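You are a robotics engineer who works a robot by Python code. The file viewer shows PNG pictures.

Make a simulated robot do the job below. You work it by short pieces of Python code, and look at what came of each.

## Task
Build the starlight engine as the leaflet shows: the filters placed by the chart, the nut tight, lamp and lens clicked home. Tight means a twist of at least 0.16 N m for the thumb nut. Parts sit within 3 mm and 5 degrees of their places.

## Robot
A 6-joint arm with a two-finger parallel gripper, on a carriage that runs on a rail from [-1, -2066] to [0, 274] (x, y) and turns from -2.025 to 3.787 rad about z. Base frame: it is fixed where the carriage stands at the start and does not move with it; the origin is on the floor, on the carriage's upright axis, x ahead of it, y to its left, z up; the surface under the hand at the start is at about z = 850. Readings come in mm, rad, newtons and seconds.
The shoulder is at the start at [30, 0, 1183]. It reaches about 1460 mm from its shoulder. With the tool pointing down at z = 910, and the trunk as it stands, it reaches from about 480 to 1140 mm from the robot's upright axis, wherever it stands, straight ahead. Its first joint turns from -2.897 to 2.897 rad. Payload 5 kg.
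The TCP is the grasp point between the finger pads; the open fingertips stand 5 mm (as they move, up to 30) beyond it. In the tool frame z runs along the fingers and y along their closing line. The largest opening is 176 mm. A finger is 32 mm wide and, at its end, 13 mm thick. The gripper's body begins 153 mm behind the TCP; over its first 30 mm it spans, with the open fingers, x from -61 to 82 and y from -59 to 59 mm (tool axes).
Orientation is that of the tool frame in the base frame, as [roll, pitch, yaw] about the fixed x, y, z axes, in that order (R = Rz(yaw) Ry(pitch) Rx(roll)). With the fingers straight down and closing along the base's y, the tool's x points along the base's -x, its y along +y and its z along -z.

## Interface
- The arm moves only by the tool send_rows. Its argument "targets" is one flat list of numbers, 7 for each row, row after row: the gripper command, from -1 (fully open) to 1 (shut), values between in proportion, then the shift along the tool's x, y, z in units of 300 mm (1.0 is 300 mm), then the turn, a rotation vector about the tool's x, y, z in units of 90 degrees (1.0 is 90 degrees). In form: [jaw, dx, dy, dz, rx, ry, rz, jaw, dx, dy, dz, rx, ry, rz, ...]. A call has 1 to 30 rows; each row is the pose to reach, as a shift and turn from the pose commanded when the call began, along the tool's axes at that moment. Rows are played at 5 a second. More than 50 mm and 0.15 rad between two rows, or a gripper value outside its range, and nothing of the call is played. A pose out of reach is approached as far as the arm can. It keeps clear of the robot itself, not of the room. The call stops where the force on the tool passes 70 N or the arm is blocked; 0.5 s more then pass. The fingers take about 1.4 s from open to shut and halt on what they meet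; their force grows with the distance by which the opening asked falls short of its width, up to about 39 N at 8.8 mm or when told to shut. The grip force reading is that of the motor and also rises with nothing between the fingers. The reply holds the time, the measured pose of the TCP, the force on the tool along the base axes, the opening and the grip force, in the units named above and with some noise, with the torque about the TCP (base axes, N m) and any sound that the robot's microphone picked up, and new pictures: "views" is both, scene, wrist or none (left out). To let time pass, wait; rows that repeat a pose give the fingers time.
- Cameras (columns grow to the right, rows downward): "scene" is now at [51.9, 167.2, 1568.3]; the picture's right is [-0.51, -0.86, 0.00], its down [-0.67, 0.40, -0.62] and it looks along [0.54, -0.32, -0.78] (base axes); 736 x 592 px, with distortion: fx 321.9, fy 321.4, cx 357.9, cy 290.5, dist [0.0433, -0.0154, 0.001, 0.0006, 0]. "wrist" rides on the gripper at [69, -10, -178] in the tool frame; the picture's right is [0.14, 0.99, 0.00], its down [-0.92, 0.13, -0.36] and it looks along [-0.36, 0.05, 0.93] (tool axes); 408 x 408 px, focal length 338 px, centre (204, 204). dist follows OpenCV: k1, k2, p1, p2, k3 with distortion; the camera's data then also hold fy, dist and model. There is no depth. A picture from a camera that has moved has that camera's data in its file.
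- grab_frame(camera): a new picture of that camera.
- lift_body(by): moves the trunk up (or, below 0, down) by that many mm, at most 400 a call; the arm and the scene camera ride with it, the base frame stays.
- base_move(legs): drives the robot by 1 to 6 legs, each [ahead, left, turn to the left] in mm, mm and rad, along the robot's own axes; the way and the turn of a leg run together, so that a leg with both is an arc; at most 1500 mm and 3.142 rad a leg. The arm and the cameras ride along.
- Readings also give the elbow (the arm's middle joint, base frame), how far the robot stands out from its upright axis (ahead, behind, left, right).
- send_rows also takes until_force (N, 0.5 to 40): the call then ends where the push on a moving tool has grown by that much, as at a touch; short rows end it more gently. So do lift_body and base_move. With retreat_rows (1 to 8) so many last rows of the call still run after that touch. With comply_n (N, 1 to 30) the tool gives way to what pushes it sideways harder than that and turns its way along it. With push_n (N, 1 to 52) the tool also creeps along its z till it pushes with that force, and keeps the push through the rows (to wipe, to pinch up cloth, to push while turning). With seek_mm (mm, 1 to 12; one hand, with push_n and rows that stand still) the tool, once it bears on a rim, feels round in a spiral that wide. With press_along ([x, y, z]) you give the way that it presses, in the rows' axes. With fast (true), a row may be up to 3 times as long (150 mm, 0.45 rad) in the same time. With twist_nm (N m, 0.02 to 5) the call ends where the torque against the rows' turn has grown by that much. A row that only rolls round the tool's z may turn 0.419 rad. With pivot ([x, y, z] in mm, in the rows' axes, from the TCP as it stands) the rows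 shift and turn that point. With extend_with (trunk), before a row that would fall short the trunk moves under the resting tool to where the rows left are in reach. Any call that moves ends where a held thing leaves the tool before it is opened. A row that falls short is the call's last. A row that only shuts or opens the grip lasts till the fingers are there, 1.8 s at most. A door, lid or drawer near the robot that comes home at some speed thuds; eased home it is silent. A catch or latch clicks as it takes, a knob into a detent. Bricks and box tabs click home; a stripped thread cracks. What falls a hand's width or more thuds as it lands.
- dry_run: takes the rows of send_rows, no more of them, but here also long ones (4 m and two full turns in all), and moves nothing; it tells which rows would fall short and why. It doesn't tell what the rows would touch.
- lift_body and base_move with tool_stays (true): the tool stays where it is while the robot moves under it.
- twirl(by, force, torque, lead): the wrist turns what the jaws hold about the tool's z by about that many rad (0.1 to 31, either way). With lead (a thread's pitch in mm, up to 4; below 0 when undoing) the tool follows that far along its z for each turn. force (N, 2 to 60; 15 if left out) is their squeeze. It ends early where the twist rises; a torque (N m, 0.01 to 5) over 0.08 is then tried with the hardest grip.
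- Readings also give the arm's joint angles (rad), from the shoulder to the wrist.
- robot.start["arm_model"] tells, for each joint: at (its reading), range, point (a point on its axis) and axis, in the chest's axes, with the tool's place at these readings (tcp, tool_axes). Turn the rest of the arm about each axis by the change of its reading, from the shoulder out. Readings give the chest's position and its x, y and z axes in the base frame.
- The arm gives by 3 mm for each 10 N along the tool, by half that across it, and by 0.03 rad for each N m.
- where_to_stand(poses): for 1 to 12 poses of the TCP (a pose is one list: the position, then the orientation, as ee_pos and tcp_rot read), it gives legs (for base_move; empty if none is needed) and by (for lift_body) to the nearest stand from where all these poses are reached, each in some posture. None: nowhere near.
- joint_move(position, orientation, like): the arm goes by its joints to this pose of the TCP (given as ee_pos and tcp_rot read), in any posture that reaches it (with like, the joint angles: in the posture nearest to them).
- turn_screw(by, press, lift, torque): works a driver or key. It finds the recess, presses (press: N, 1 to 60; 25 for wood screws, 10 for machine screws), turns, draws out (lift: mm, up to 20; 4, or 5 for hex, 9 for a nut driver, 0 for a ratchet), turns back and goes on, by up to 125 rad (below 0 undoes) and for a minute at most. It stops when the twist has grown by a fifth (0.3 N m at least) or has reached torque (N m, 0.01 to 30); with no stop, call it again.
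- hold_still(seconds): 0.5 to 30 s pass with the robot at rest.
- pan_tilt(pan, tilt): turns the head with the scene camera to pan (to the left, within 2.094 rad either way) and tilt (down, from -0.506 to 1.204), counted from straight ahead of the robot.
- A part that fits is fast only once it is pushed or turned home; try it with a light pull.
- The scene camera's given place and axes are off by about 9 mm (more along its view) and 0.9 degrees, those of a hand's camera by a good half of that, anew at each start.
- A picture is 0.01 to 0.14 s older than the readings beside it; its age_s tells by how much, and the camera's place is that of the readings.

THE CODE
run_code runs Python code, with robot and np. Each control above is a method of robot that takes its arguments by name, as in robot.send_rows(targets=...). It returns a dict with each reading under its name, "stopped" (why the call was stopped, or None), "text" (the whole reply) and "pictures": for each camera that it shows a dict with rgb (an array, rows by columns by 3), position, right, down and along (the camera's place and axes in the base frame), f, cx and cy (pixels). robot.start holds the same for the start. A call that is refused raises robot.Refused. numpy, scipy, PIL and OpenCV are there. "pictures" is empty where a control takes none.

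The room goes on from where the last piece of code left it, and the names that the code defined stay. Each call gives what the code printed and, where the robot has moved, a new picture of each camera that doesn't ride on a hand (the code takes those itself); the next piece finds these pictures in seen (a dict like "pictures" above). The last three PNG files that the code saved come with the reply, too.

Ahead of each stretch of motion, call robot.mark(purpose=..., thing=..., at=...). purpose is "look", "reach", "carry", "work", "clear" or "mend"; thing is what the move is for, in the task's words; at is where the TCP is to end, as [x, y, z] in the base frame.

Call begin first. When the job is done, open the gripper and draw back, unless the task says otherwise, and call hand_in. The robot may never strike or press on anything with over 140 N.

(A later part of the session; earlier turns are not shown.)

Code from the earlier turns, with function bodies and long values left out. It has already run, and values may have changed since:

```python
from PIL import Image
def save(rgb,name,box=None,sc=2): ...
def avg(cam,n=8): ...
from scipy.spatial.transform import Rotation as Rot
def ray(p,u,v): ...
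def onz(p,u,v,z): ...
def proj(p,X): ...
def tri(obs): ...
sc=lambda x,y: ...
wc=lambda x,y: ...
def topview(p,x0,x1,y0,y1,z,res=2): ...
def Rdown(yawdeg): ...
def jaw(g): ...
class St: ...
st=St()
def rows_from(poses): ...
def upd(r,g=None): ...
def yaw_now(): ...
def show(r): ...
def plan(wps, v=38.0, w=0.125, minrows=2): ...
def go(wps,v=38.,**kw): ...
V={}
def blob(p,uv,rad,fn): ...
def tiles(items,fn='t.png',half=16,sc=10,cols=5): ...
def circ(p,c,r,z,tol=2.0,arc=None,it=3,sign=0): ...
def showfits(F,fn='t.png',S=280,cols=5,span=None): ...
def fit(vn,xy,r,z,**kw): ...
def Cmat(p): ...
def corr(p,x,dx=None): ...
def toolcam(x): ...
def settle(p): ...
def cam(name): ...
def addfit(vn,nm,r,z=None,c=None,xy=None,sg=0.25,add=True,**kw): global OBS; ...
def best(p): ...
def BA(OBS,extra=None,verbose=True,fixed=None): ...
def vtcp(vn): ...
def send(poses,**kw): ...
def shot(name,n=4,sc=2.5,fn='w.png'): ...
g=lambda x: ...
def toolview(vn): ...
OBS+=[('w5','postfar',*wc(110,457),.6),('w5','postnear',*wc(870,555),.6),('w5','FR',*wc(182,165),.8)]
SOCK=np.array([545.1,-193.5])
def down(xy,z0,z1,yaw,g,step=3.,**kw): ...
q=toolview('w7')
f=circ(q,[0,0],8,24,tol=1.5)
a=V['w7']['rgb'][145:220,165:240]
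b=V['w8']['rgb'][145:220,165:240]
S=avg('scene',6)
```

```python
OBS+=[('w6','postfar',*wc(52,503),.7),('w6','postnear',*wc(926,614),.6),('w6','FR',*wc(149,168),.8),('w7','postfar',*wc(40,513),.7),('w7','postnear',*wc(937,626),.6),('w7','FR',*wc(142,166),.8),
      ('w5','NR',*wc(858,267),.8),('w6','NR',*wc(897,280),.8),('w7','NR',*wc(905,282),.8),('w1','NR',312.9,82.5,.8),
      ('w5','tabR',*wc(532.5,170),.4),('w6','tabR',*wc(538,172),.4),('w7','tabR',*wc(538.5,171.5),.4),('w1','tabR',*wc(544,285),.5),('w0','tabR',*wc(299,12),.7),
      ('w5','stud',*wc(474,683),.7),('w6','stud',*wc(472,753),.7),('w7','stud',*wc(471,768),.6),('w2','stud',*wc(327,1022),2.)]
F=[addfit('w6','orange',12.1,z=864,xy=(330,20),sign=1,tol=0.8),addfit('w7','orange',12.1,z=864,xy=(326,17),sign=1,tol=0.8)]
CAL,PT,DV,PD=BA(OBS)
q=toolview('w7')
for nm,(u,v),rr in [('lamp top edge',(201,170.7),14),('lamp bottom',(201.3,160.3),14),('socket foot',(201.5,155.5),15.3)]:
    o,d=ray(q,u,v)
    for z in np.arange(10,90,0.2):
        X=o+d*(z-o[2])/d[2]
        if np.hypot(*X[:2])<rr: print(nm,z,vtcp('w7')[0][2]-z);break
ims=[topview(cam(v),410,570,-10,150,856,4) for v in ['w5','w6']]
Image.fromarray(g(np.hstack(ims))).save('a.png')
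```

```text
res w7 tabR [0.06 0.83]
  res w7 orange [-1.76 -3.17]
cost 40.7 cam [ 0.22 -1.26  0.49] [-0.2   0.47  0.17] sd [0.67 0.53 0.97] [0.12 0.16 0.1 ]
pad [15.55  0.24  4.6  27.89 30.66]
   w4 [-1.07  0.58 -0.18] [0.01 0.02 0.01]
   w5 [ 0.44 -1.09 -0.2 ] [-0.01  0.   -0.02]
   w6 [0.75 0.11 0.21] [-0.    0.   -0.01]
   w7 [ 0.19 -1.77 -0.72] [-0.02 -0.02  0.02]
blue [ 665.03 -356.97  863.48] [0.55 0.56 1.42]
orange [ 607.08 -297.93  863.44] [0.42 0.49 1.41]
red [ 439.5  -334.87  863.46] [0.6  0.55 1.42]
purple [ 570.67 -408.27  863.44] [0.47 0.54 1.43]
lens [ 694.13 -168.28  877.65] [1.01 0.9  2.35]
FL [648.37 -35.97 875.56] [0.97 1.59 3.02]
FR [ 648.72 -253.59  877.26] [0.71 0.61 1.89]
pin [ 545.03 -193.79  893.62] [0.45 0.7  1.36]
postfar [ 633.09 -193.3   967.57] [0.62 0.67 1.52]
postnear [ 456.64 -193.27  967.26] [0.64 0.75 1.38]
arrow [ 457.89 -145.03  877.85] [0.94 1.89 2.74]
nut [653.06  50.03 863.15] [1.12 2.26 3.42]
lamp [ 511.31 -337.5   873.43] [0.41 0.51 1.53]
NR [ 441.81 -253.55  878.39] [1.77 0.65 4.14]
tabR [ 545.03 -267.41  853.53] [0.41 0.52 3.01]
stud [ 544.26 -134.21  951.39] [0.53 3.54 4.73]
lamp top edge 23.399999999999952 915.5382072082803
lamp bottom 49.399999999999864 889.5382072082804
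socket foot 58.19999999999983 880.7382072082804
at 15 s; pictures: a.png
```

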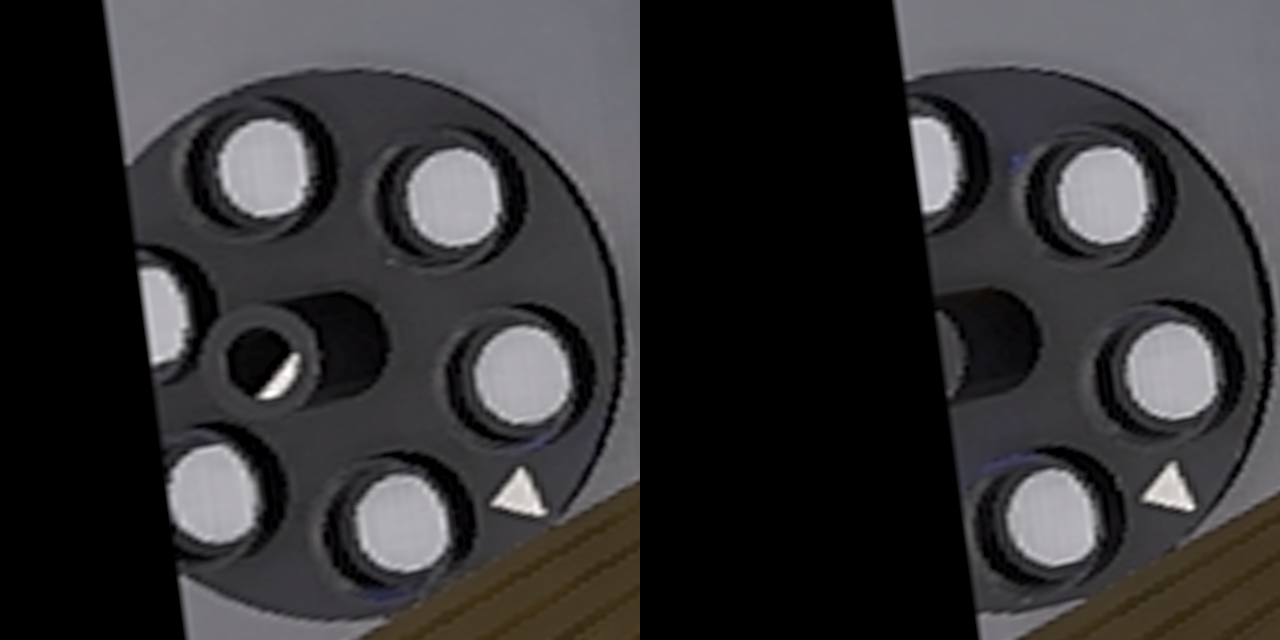

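```python
OBS=[o for o in OBS if o[:2]!=('w7','orange')]
robot.mark(purpose="clear",thing="lamp",at=[545.1,-193.5,1000])
st.p=np.array([*SOCK,939.]);st.R=Rdown(270)
r=send([([*SOCK,939.],Rdown(270),42)])
robot.mark(purpose="reach",thing="filter wheel",at=[484,66,892])
r=go([([*SOCK,985],270,44),([542,-170,1015],267,46),([524,-78,1015],254,48)],v=34)
p=shot('w9')
```

```text
t 15.9 pos [545.2, -194.7, 938.8] rot [-3.139, -0.008, -1.575] yaw 270.0 F [0.6, 0.1, -0.4] T [0.03, 0.03, 0.02] gap 42.3 gf 0.1 stop None
   > mean force: [-0.13, 0.16, -0.07]
   > joints allow a turn about the tool's z of: [4.887, -1.047]
t 17.9 pos [526.1, -79.3, 1015.9] rot [-3.137, -0.007, -1.852] yaw 254.0 F [0.0, -0.4, -0.1] T [-0.01, 0.01, 0.0] gap 47.1 gf 0.1 stop None
   > joints allow a turn about the tool's z of: [4.363, -1.571]
w9 cmd [ 524.  -78. 1015.] cam-cmd [ 0.52 -0.33  0.41] ee-cmd [ 2.1 -1.3  0.9] rot cam [-0.41 -0.01 -0.11] ee [-0.46 -0.14 -0.11]
at 18 s; pictures: scene, w.png
```

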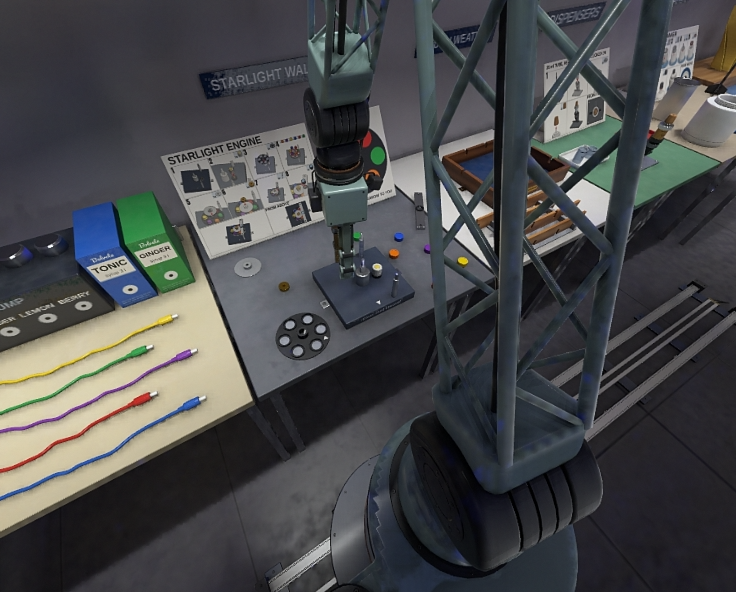

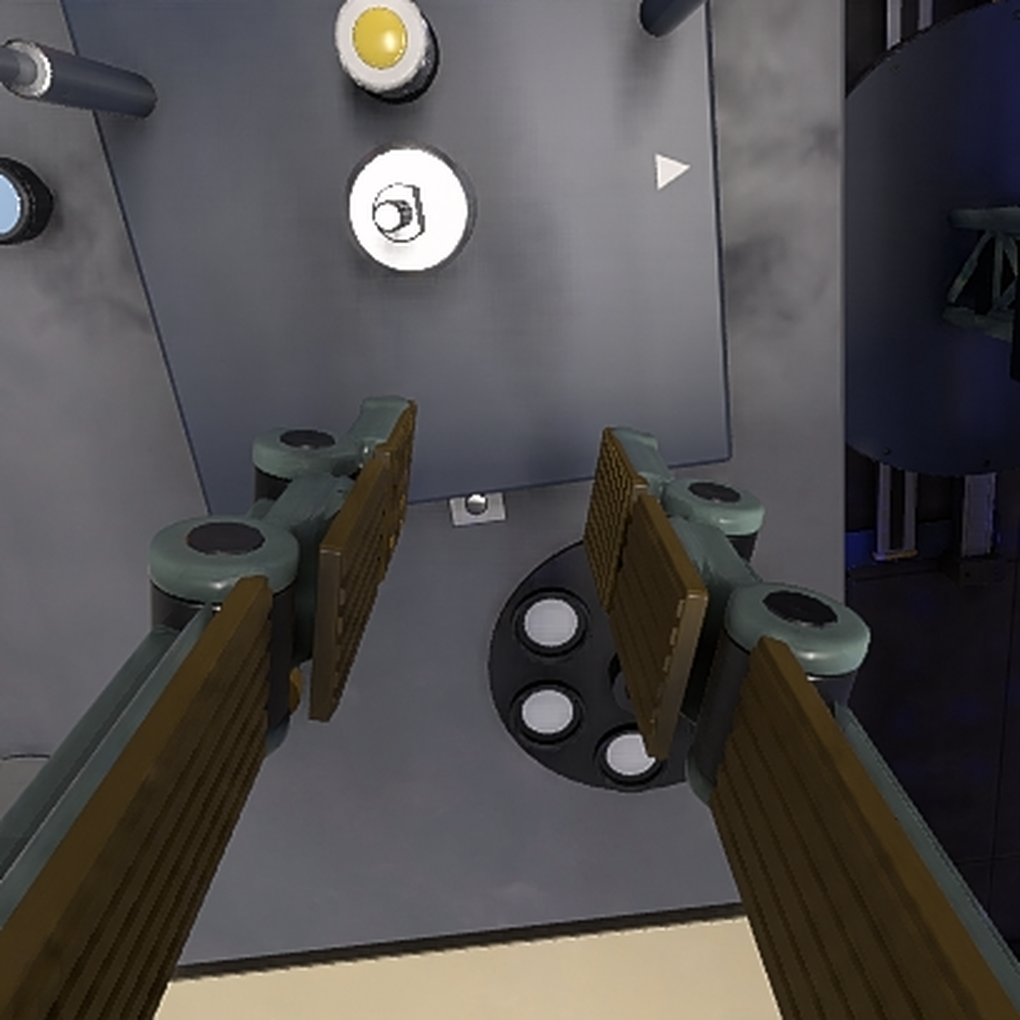

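```python
F=[addfit('w9','lampS',8,z=912,xy=(379,37),tol=1.2),addfit('w7','lampS',8,z=912,xy=(502,477),tol=1.2),
   addfit('w9','ped',19,z=916,xy=(409,209),sign=-1,tol=1.5),addfit('w0','ped',19,z=916,xy=(541,28),sign=-1,tol=1.5),
   addfit('w9','stud',3.2,z=965,xy=(387,215),sign=-1,tol=1.)]
OBS+=[('w9','arrow',*wc(668.5,170.5),.6)]
CAL,PT,DV,PD=BA(OBS)
showfits(F)
save(V['w9']['rgb'],'a.png',(130,0,200,115),10)
```

```text
res w2 stud [-2.57 11.03]
cost 28.5 cam [ 0.56 -1.52  0.39] [-0.27  0.38  0.19] sd [0.65 0.52 0.97] [0.12 0.16 0.09]
pad [15.56  0.27  4.6  27.9  30.66]
   w5 [ 0.46 -1.17 -0.36] [-0.02 -0.   -0.02]
   w6 [0.78 0.11 0.32] [-0.01 -0.   -0.01]
   w7 [ 0.09 -1.54 -1.05] [ 0.01 -0.    0.01]
   w9 [ 0.54 -0.52  0.02] [-0.01 -0.    0.  ]
blue [ 665.03 -357.12  864.02] [0.54 0.56 1.39]
orange [ 607.22 -298.1   863.99] [0.41 0.48 1.38]
red [ 439.8  -334.9   863.99] [0.57 0.54 1.39]
purple [ 570.67 -408.3   863.98] [0.46 0.54 1.39]
lens [ 694.33 -168.45  877.76] [0.99 0.88 2.33]
FL [648.64 -36.29 876.2 ] [0.94 1.55 2.98]
FR [ 648.71 -253.61  877.4 ] [0.69 0.59 1.87]
pin [ 545.24 -193.88  894.1 ] [0.43 0.68 1.34]
postfar [ 633.13 -193.32  967.41] [0.61 0.64 1.5 ]
postnear [ 456.85 -193.42  967.63] [0.62 0.71 1.36]
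arrow [ 457.85 -144.62  877.68] [0.64 0.82 1.63]
nut [653.37  49.43 864.07] [1.08 2.2  3.37]
lamp [ 511.44 -337.52  873.77] [0.4  0.51 1.51]
NR [ 441.88 -253.38  878.39] [1.71 0.62 4.04]
tabR [ 545.03 -267.33  853.64] [0.4  0.5  2.96]
stud [ 545.05 -144.73  965.52] [0.39 0.63 1.31]
lampS [ 545.   -193.04  911.18] [0.37 0.55 1.55]
ped [ 545.04 -144.81  917.03] [0.45 0.63 2.77]
at 18 s; pictures: t.png, a.png
```

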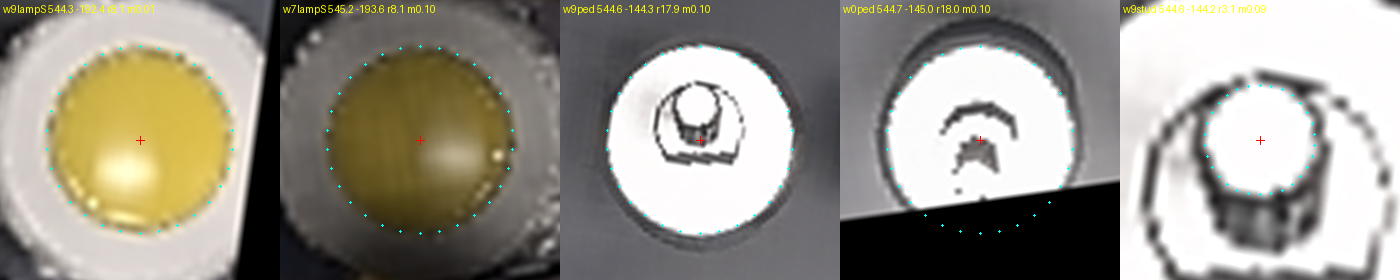

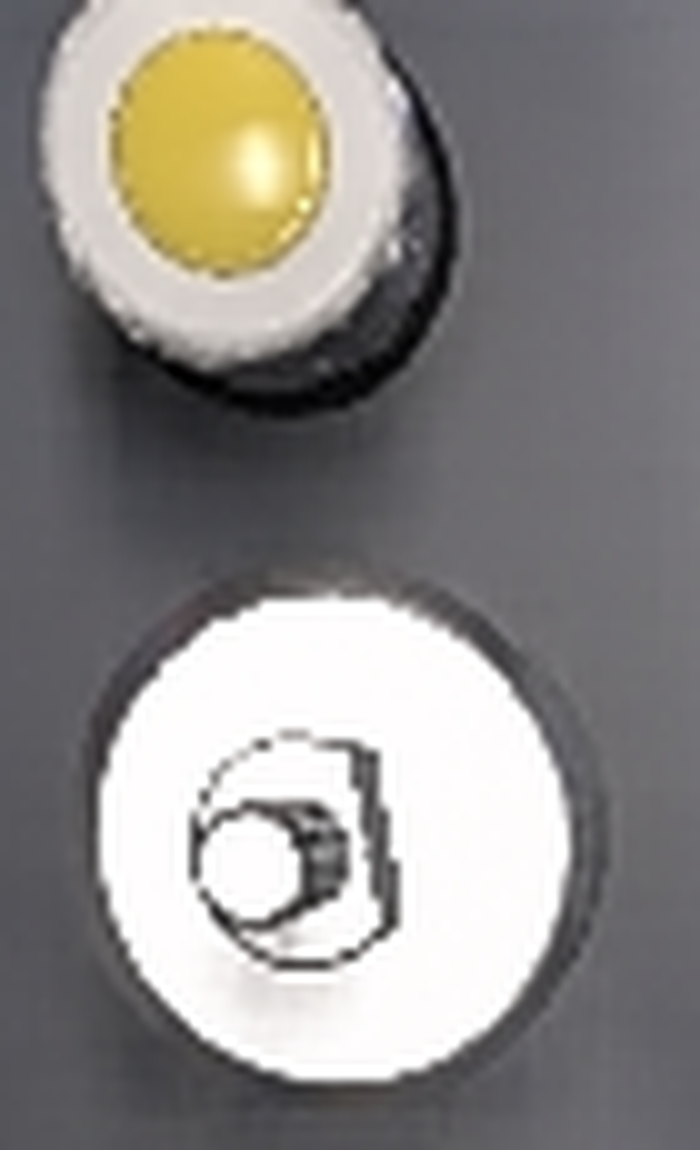

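```python
OBS=[o for o in OBS if o[:2]!=('w2','stud')]
def sync(vn):
    t,R=vtcp(vn);st.p=t;st.R=Rot.concatenate([R,V[vn]['R']]).mean()
sync('w9')
r=go([([497,25,990],238,46),([483.8,66.2,935],230.7,44)],v=34)
p=shot('w10')
```

```text
t 19.8 pos [480.2, 65.4, 934.9] rot [-3.139, 0.004, -2.257] yaw 230.7 F [-0.2, 0.2, -0.6] T [0.04, -0.08, 0.02] gap 44.4 gf 0.1 stop None
   > joints allow a turn about the tool's z of: [3.84, -2.269]
w10 cmd [483.8  66.2 935. ] cam-cmd [-4.16  1.26 -1.35] ee-cmd [-3.6 -0.8 -0.1] rot cam [ 0.04 -0.17 -0.13] ee [ 0.08 -0.26 -0.02]
at 20 s; pictures: scene, w.png
```

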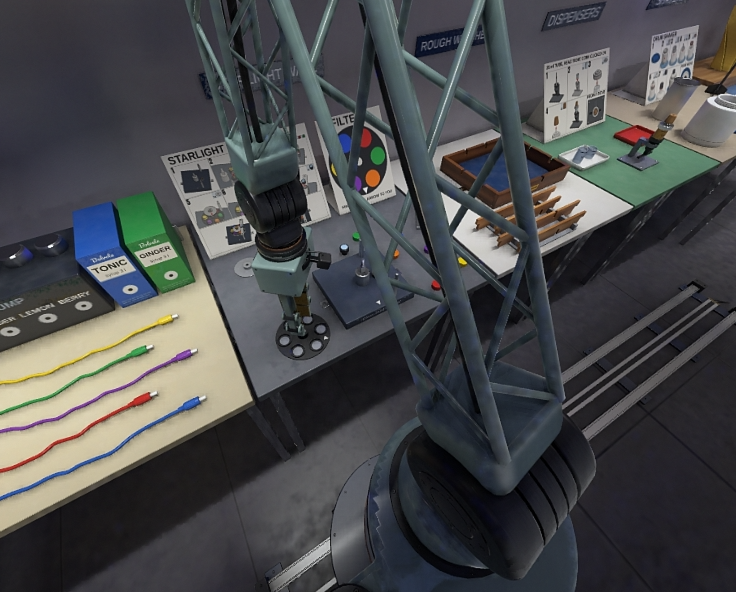

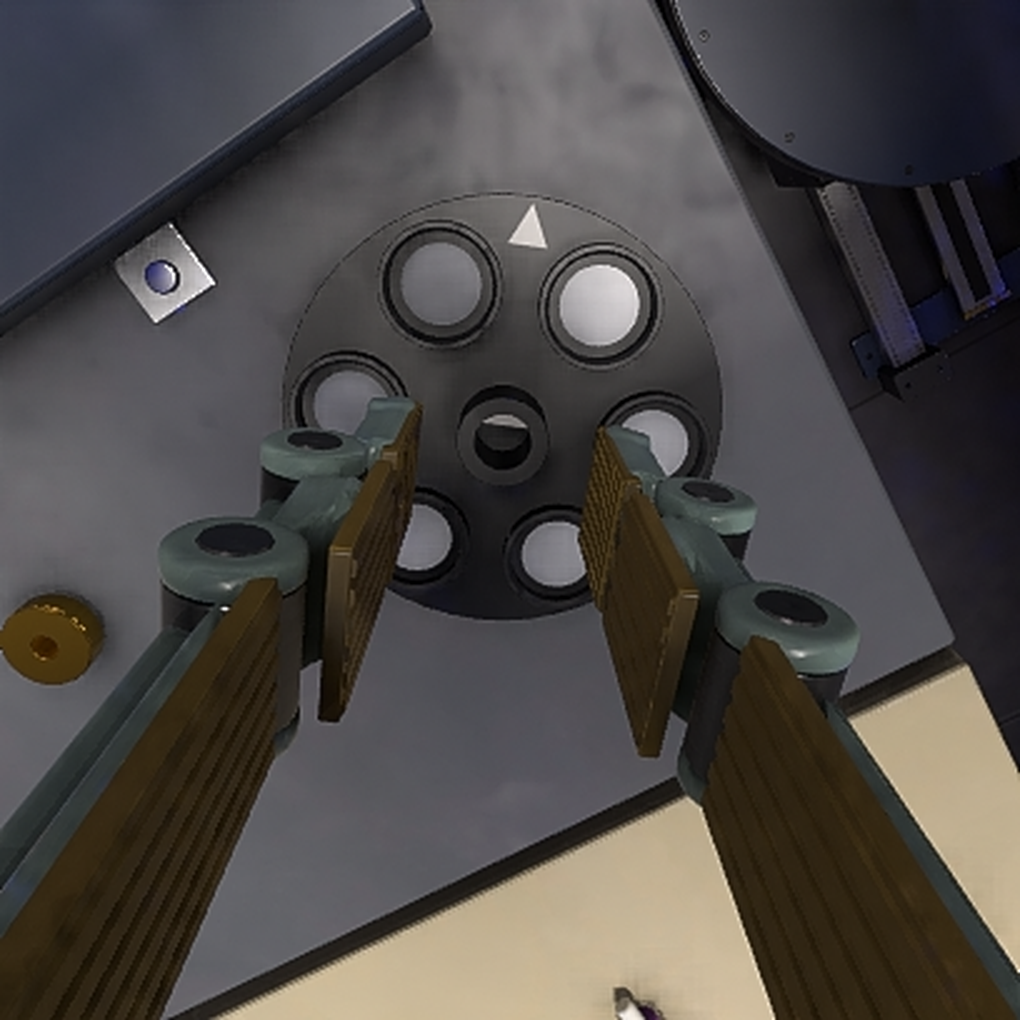

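```python
F=[]
for nm,xy in [('pA',(442,283)),('pB',(600,305))]:
    F.append(addfit('w10',nm,12.3,z=855,xy=xy,sign=-1,tol=1.5,add=False))
    F.append(addfit('w10',nm+'rim',18.3,z=859,xy=xy,tol=1.0,add=False))
F.append(addfit('w10','hub',8.6,z=873,xy=(503,441),sign=1,tol=1.2))
F.append(addfit('w10','hubo',14,z=873,xy=(503,441),tol=1.2,add=False))
F.append(addfit('w5','hub',8.6,z=873,xy=(557,978),sign=1,tol=1.5,arc=[(-40,200)]))
F.append(addfit('w10','wheel',69,z=854,xy=(503,418),tol=3,add=False,arc=[(150,320),(30,70)]))
F.append(addfit('w5','wheel',69,z=854,c=[483.8,66.2,854],tol=3,add=False,arc=[(-100,40)]))
F.append(addfit('w9','wheel',69,z=854,c=[483.8,66.2,854],tol=3,add=False,arc=[(-60,100)]))
showfits(F)
tiles([(V['w10'],*wc(529.3,232.3),'warrow'),(V['w5'],*wc(653,882),'warrow'),(V['w6'],*wc(664.5,930),'warrow'),(V['w7'],*wc(666.5,941),'warrow'),(V['w10'],*wc(44,645),'nut'),(V['w10'],*wc(163,276),'tabL'),(V['w9'],*wc(477,504),'tabL'),(V['w0'],*wc(765,87),'tabL'),(V['w10'],*wc(418,7),'NL'),(V['w9'],*wc(731,459),'NL')],fn='a.png',half=14)
save(g(V['w10']['rgb']),'b.png',(140,70,280,210),8)
```

```text
at 20 s; pictures: t.png, a.png, b.png
```

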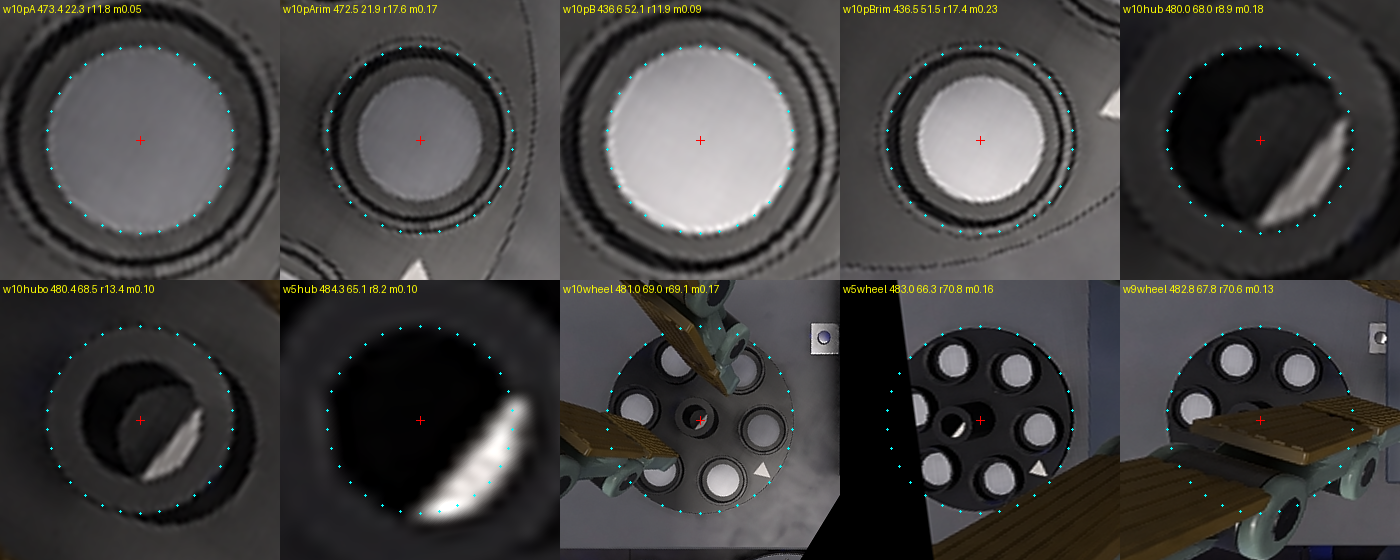

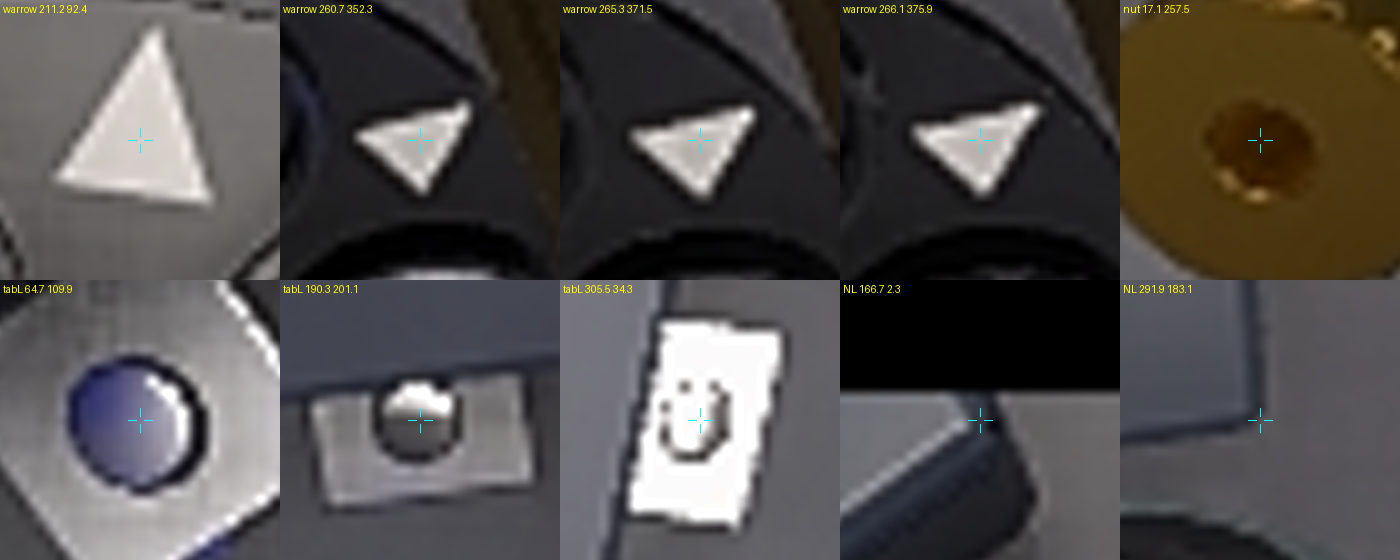

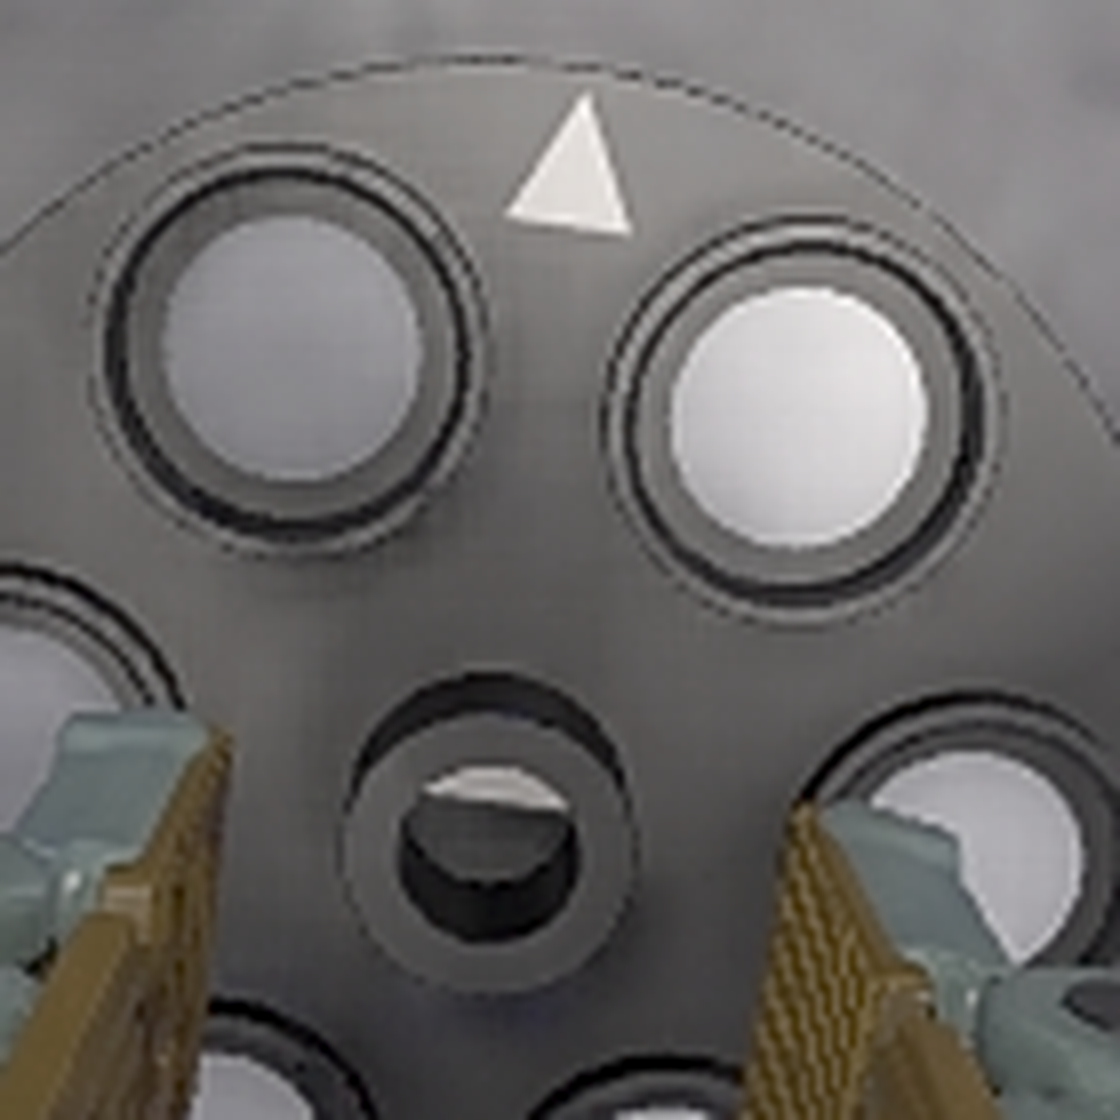

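```python
def centroid(vn,xy,rad=9,thr=None):
    im=V[vn]['rgb'].astype(float).mean(2);u,v=wc(*xy);yy,xx=np.mgrid[:408,:408]
    m=(xx-u)**2+(yy-v)**2<rad**2
    lo,hi=np.percentile(im[m],30),np.percentile(im[m],97)
    from scipy.ndimage import label,binary_dilation
    L,_=label(m&(im>(lo+hi)/2));k=binary_dilation(L==L[int(round(v)),int(round(u))])
    w=np.clip((im-lo)/(hi-lo)*1.15-0.08,0,1)*k
    return (xx*w).sum()/w.sum(),(yy*w).sum()/w.sum()
for vn,xy,rad in [('w10',(529.3,232.3),14),('w5',(653,882),8),('w6',(664.5,930),9),('w7',(666.5,941),9)]:
    OBS.append((vn,'warrow',*centroid(vn,xy,rad),0.4))
OBS+=[('w10','nut',17.1,258.0,.5),('w10','tabL',64.5,110.3,.5),('w9','tabL',190.1,200.9,.6),('w0','tabL',305,34.3,.6),('w10','NL',167,2.5,.8),('w9','NL',292.3,183.3,.8)]
CAL,PT,DV,PD=BA(OBS)
zd=PT['warrow'][2]
F=[]
for nm,xy,arc in [('pA',(442,283),None),('pB',(600,305),None),('pC',(652,441),[(100,290)]),('pD',(556,553),[(-50,90),(200,310)]),('pE',(418,537),[(60,210)]),('pF',(347,404),[(200,380)])]:
    F.append(addfit('w10',nm,12,z=zd,xy=xy,sign=-1,tol=1.5,add=False,arc=arc))
F.append(addfit('w10','hubo',13.5,z=PT['hub'][2],xy=(503,441),tol=1.2,add=False))
F.append(addfit('w10','wheel',69.5,z=zd,xy=(503,418),tol=3,add=False,arc=[(150,320),(30,70)]))
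showfits(F,cols=4)
c=F[-1][1]['c']
for l,f in F[:6]:
    d=f['c']-c;print(l,np.hypot(*d[:2]),np.degrees(np.arctan2(d[1],d[0]))%360)
d=PT['warrow']-c;print('arrow',np.degrees(np.arctan2(d[1],d[0]))%360, c, 'tcp',vtcp('w10')[0],np.degrees(vtcp('w10')[1].as_euler('xyz')))
```

```text
cost 25.7 cam [-0.08 -1.22  0.64] [-0.19  0.55  0.12] sd [0.57 0.48 0.96] [0.11 0.14 0.09]
pad [15.53  0.21  4.63 27.85 30.63]
   w6 [0.57 0.1  0.33] [-0.    0.01 -0.  ]
   w7 [-0.08 -1.64 -0.93] [0.04 0.02 0.02]
   w9 [ 0.33 -0.72 -0.02] [-0.01  0.   -0.  ]
   w10 [ 1.13 -0.51  0.79] [ 0.01 -0.02 -0.01]
blue [ 665.05 -356.82  863.49] [0.53 0.53 1.33]
orange [ 607.12 -297.97  863.46] [0.4  0.46 1.32]
red [ 439.6  -335.03  863.48] [0.55 0.52 1.33]
purple [ 570.84 -408.25  863.46] [0.46 0.53 1.34]
lens [ 694.05 -168.02  876.69] [0.97 0.83 2.27]
FL [648.06 -35.73 875.27] [0.89 1.48 2.89]
FR [ 648.59 -253.33  876.81] [0.68 0.56 1.83]
pin [ 544.92 -193.85  893.56] [0.41 0.65 1.3 ]
postfar [ 632.79 -193.15  967.43] [0.57 0.61 1.46]
postnear [ 456.61 -193.38  967.33] [0.61 0.7  1.35]
arrow [ 457.45 -144.95  877.48] [0.6  0.76 1.59]
nut [652.83  50.81 862.47] [0.96 0.94 1.69]
lamp [ 511.41 -337.58  873.45] [0.4  0.5  1.48]
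NR [ 441.81 -253.6   878.67] [1.7 0.6 4. ]
tabR [ 544.84 -267.33  853.31] [0.39 0.48 2.95]
stud [ 544.87 -144.87  965.83] [0.37 0.59 1.27]
lampS [ 544.79 -193.11  911.63] [0.35 0.51 1.49]
ped [ 544.75 -144.97  917.51] [0.42 0.58 2.69]
hub [482.16  69.   868.24] [0.66 0.94 1.61]
warrow [444.66  22.88 850.95] [0.67 0.84 1.5 ]
tabL [544.58 -23.02 851.73] [0.65 0.7  1.87]
NL [440.91 -36.57 878.62] [0.71 0.75 2.41]
w10pA 47.90699639799809 261.0318518644309
w10pB 48.01876758668755 200.76204587790286
w10pC 48.11215598782017 140.74259183185083
w10pD 48.32275363389587 80.8440386530561
w10pE 48.32693287731276 21.082237679654877
w10pF 52.48503509164084 318.07392178127725
arrow 230.80550368022222 [482.65  69.46 850.95] tcp [480.84  66.97 934.46] [-179.88    0.16 -129.44]
at 20 s; pictures: t.png
```

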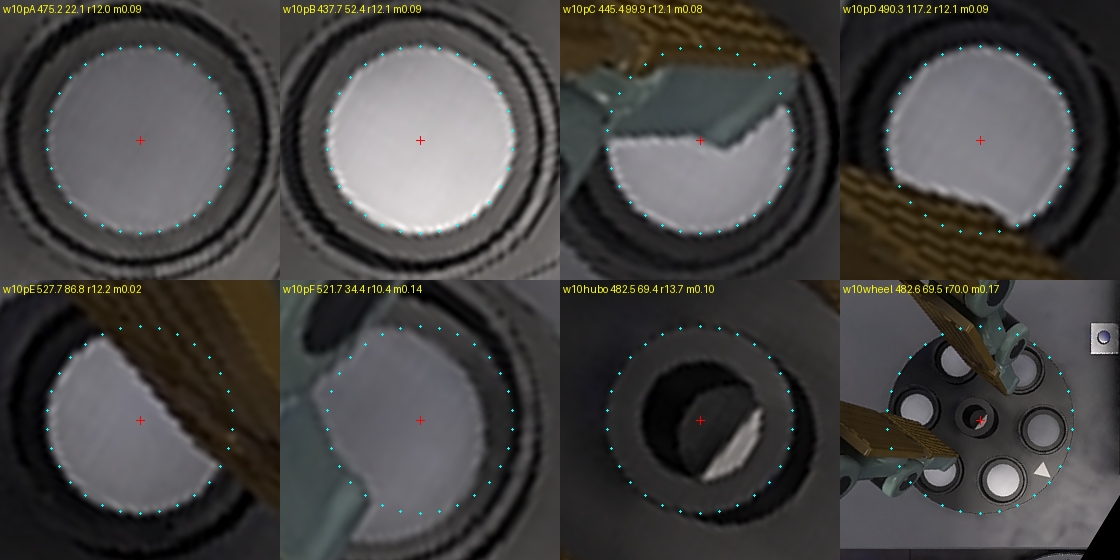

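```python
sync('w10')
G=np.array([482.6,69.4,888.3])
P=plan([(G,230.85,38)],v=20)
r=send(P+[(G,Rdown(230.85),0),(G,Rdown(230.85),0)])
p=shot('w11')
def heldfit(vn,r,z,c=(0,0),**kw):
    return circ(toolview(vn),c,r,z,**kw)
F=[('hub',heldfit('w11',8.7,20,sign=1,tol=1.2)),('pA',heldfit('w11',12,37.3,c=(41.6,-24),sign=-1,tol=1.5)),('pB',heldfit('w11',12,37.3,c=(41.6,24),sign=-1,tol=1.5))]
showfits(F)
```

```text
t 21.6 pos [483.0, 69.6, 888.5] rot [3.138, -0.003, -2.251] yaw 230.8 F [0.3, -0.1, 1.6] T [0.02, -0.05, 0.05] gap 28.0 gf 38.5 stop None
   > mean force: [0.08, -0.32, 1.25]
   > joints allow a turn about the tool's z of: [4.887, -2.967]
w11 cmd [482.6  69.4 888.3] cam-cmd [1.46 0.13 0.41] ee-cmd [0.4 0.2 0.2] rot cam [0.02 0.17 0.12] ee [-0.    0.27  0.18]
at 22 s; pictures: scene, w.png, t.png
```

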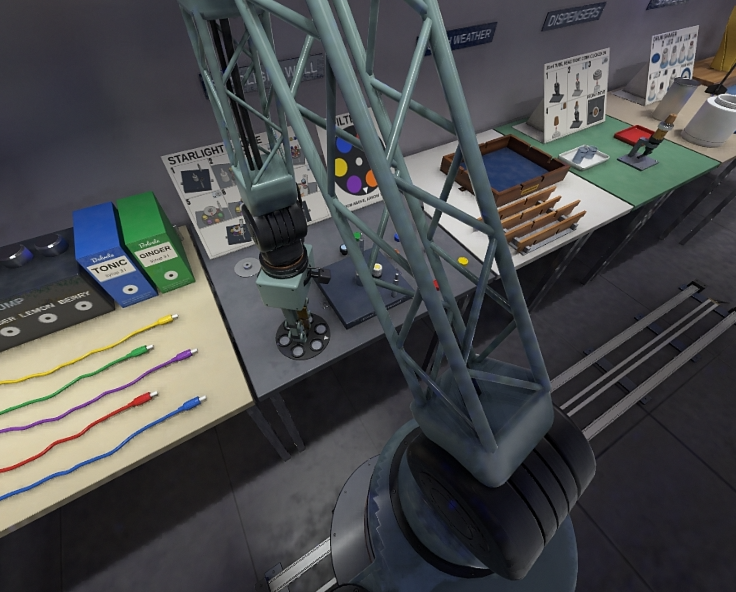

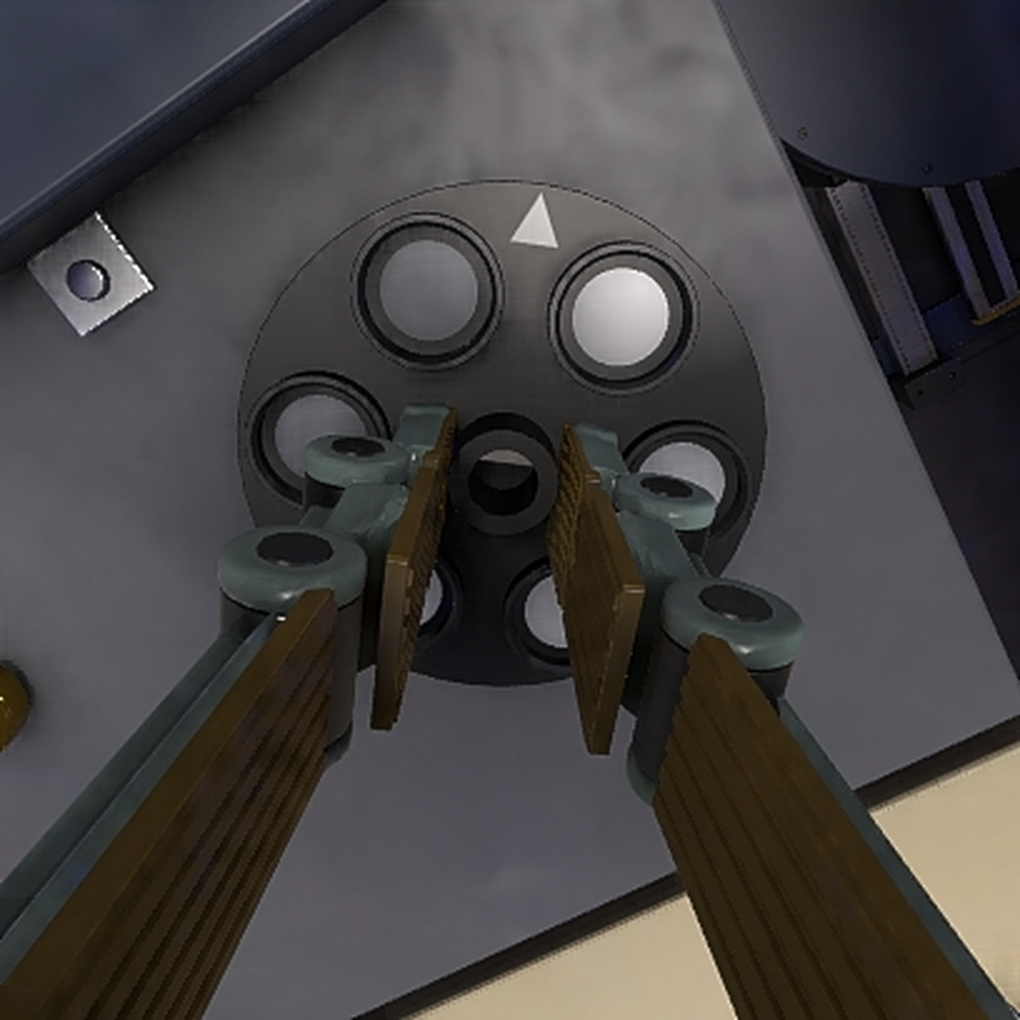

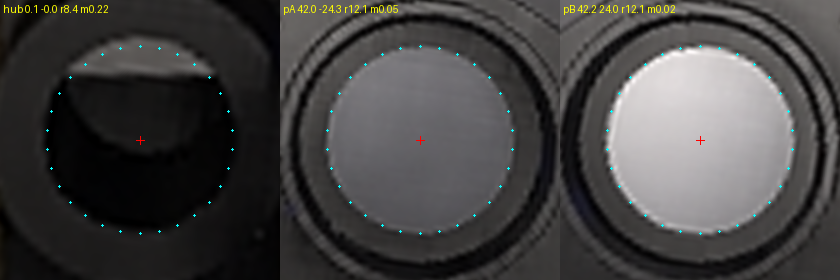

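```python
robot.mark(purpose="carry",thing="filter wheel",at=[544.8,-144.9,958])
P=[(G+[0,0,dz],Rdown(230.85),0) for dz in (1.5,5,11,20,30)]
r=send(P)
p=shot('w12')
F=[('hub',heldfit('w12',8.7,20,sign=1,tol=1.2)),('pA',heldfit('w12',12,37.3,c=(41.6,-24),sign=-1,tol=1.5)),('pB',heldfit('w12',12,37.3,c=(41.6,24),sign=-1,tol=1.5))]
for l,f in F: print(l,f['c'],f['r'])
```

```text
t 23.1 pos [485.9, 69.3, 917.9] rot [3.136, -0.003, -2.251] yaw 230.8 F [0.5, -0.1, -0.3] T [0.01, 0.03, 0.02] gap 28.0 gf 39.3 stop None
   > joints allow a turn about the tool's z of: [3.84, -2.269]
w12 cmd [482.6  69.4 918.3] cam-cmd [ 1.89  1.46 -0.35] ee-cmd [ 3.3 -0.1 -0.4] rot cam [0.22 0.28 0.13] ee [0.07 0.36 0.18]
hub [ 0.14 -0.01 20.  ] 8.402458307483272
pA [ 42.02 -24.29  37.3 ] 12.087680086936336
pB [42.22 23.99 37.3 ] 12.090934530093717
at 23 s; pictures: scene, w.png
```

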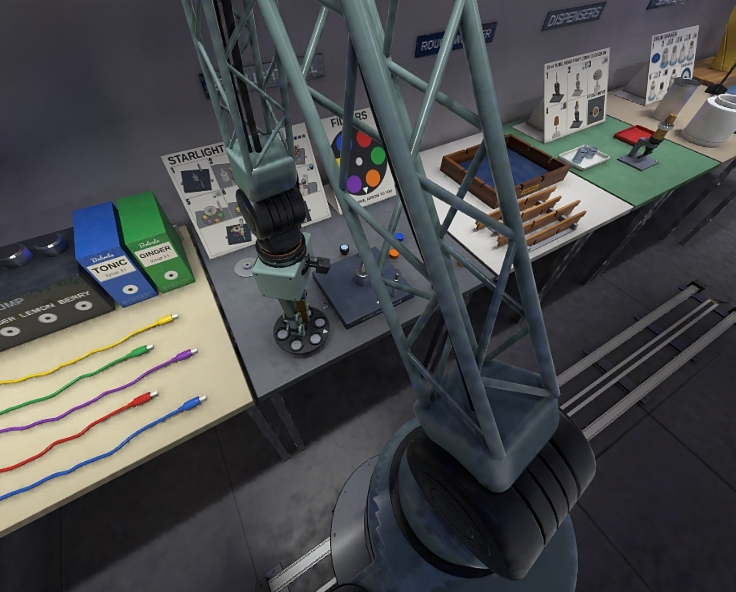

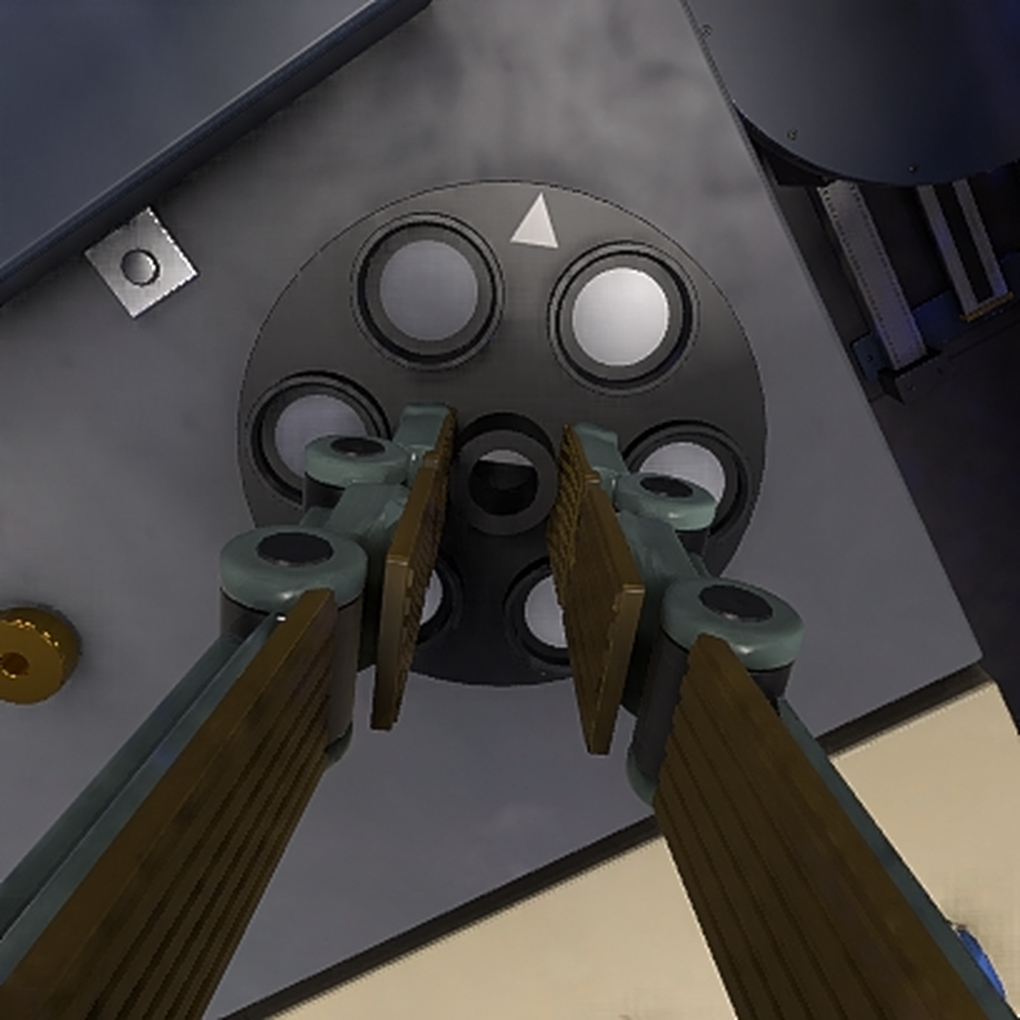

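```python
st.p=st.p+np.array([1.5,0.4,-0.2]);st.R=Rot.from_rotvec(np.radians([0.08,0.27,0.15]))*st.R
SP=np.array([544.85,-144.9])
r=go([([490,50,985],224,0),([518,-50,1028],200,0),([*SP,1020],179.9,0)],v=34)
p=shot('w13')
```

```text
t 25.7 pos [545.6, -144.5, 1020.6] rot [3.141, -0.004, 3.139] yaw 179.9 F [0.0, -0.8, -0.6] T [-0.06, -0.06, 0.0] gap 28.0 gf 38.9 stop None
   > joints allow a turn about the tool's z of: [3.316, -2.618]
w13 cmd [ 544.85 -144.9  1020.  ] cam-cmd [-1.09  1.03 -0.44] ee-cmd [0.75 0.4  0.6 ] rot cam [ 0.01  0.12 -0.08] ee [ 0.03  0.23 -0.05]
at 26 s; pictures: scene, w.png
```

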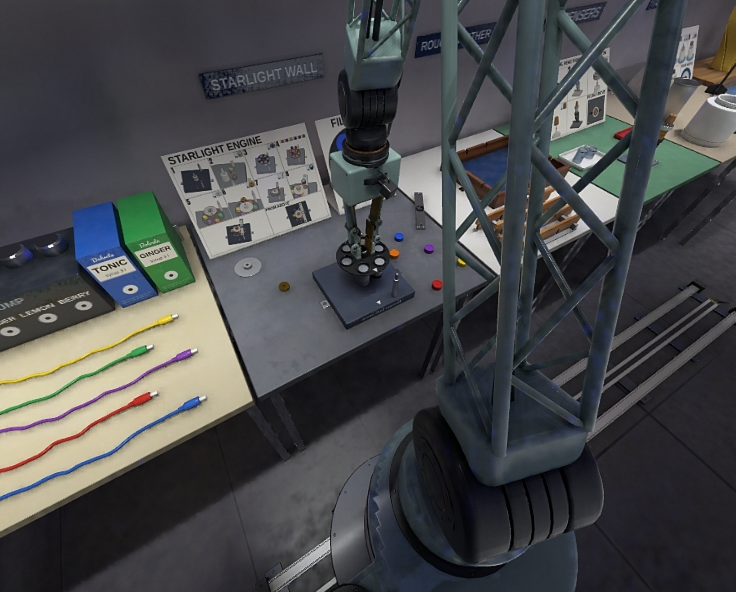

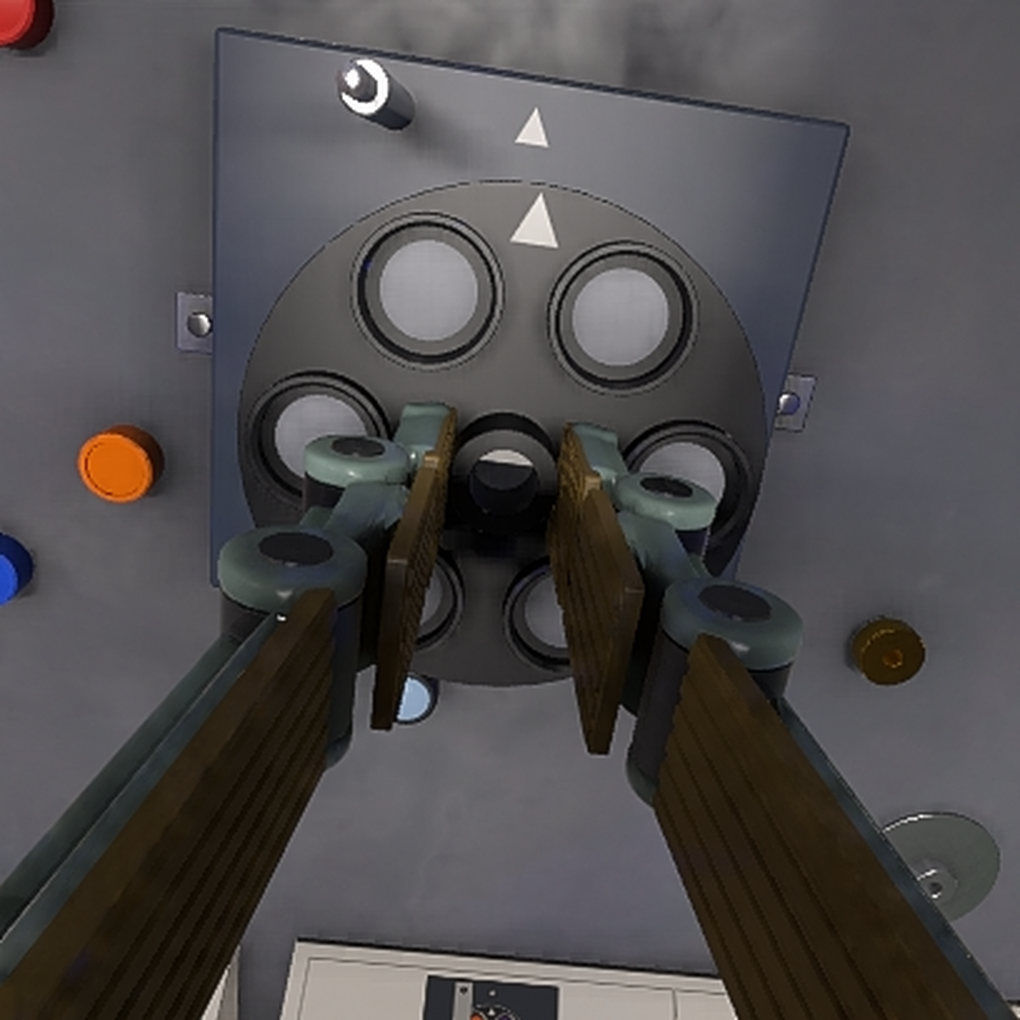

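```python
OBS+=[('w13','arrow',*centroid('w13',(533,133),11),0.4),('w13','postnear',*wc(353,78),.6),('w13','NR',*wc(217,29),.8),('w13','NL',*wc(850,125),.8),('w13','nut',*wc(892,658),.6),('w13','tabR',*wc(200,323),.6),('w13','tabL',*wc(789,403),.6)]
for vn,xy,rad in [('w1',(831.5,443),8),('w9',(668.5,170.5),10),('w2',(568,868),7)]:
    OBS=[o for o in OBS if o[:2]!=(vn,'arrow')]+[(vn,'arrow',*centroid(vn,xy,rad),0.4)]
F=[addfit('w13','orange',12.1,z=863.5,xy=(115,467),sign=1,tol=0.8)]
showfits(F)
CAL,PT,DV,PD=BA(OBS)
print(vtcp('w13')[0],np.degrees(vtcp('w13')[1].as_euler('xyz')))
F=[('hub',heldfit('w13',8.7,20,sign=1,tol=1.2)),('pA',heldfit('w13',12,37.3,c=(41.6,-24),sign=-1,tol=1.5)),('pB',heldfit('w13',12,37.3,c=(41.6,24),sign=-1,tol=1.5))]
for l,f in F: print(l,f['c'],f['r'])
```

```text
cost 26.6 cam [-0.28 -1.12  0.78] [-0.17  0.59  0.13] sd [0.47 0.44 0.93] [0.1  0.11 0.08]
pad [15.51  0.18  4.64 27.83 30.62]
   w7 [-0.11 -1.6  -0.97] [0.04 0.02 0.02]
   w9 [ 0.34 -0.79  0.03] [-0.01  0.    0.  ]
   w10 [ 0.92 -0.37  0.81] [ 0.01 -0.01 -0.01]
   w13 [ 0.84 -0.43  0.39] [ 0. -0. -0.]
blue [ 665.   -356.75  863.39] [0.51 0.5  1.21]
orange [ 607.08 -297.93  863.37] [0.38 0.42 1.2 ]
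red [ 439.59 -334.95  863.38] [0.52 0.5  1.21]
purple [ 570.85 -408.17  863.37] [0.45 0.51 1.22]
lens [ 694.01 -167.94  876.39] [0.96 0.8  2.24]
FL [648.01 -35.59 874.93] [0.87 1.46 2.88]
FR [ 648.55 -253.26  876.58] [0.67 0.52 1.77]
pin [ 544.9  -193.83  893.42] [0.39 0.61 1.23]
postfar [ 632.75 -193.1   967.34] [0.56 0.57 1.42]
postnear [ 456.5  -193.12  966.98] [0.43 0.47 1.08]
nut [652.73  51.08 862.05] [0.88 0.89 1.61]
lamp [ 511.42 -337.56  873.51] [0.39 0.48 1.39]
NR [ 441.27 -253.52  877.61] [0.71 0.52 1.83]
tabR [ 544.67 -267.32  851.3 ] [0.36 0.44 1.89]
stud [ 544.88 -144.9   965.82] [0.35 0.51 1.19]
lampS [ 544.76 -193.12  911.74] [0.34 0.45 1.36]
ped [ 544.71 -145.01  917.5 ] [0.4  0.5  2.62]
hub [481.99  69.29 867.79] [0.6  0.9  1.54]
warrow [444.46  23.11 850.56] [0.6  0.81 1.43]
tabL [544.41 -22.83 851.38] [0.57 0.65 1.74]
NL [440.56 -36.55 877.61] [0.6  0.68 1.99]
arrow [ 457.45 -145.17  878.11] [0.43 0.53 1.28]
[ 544.61 -144.29 1019.96] [179.98  -0.12 179.82]
hub [-0.46  0.04 20.  ] 8.892999720233119
pA [ 41.98 -24.29  37.3 ] 12.084976699641421
pB [42.17 23.95 37.3 ] 12.059421147061844
at 26 s; pictures: t.png
```

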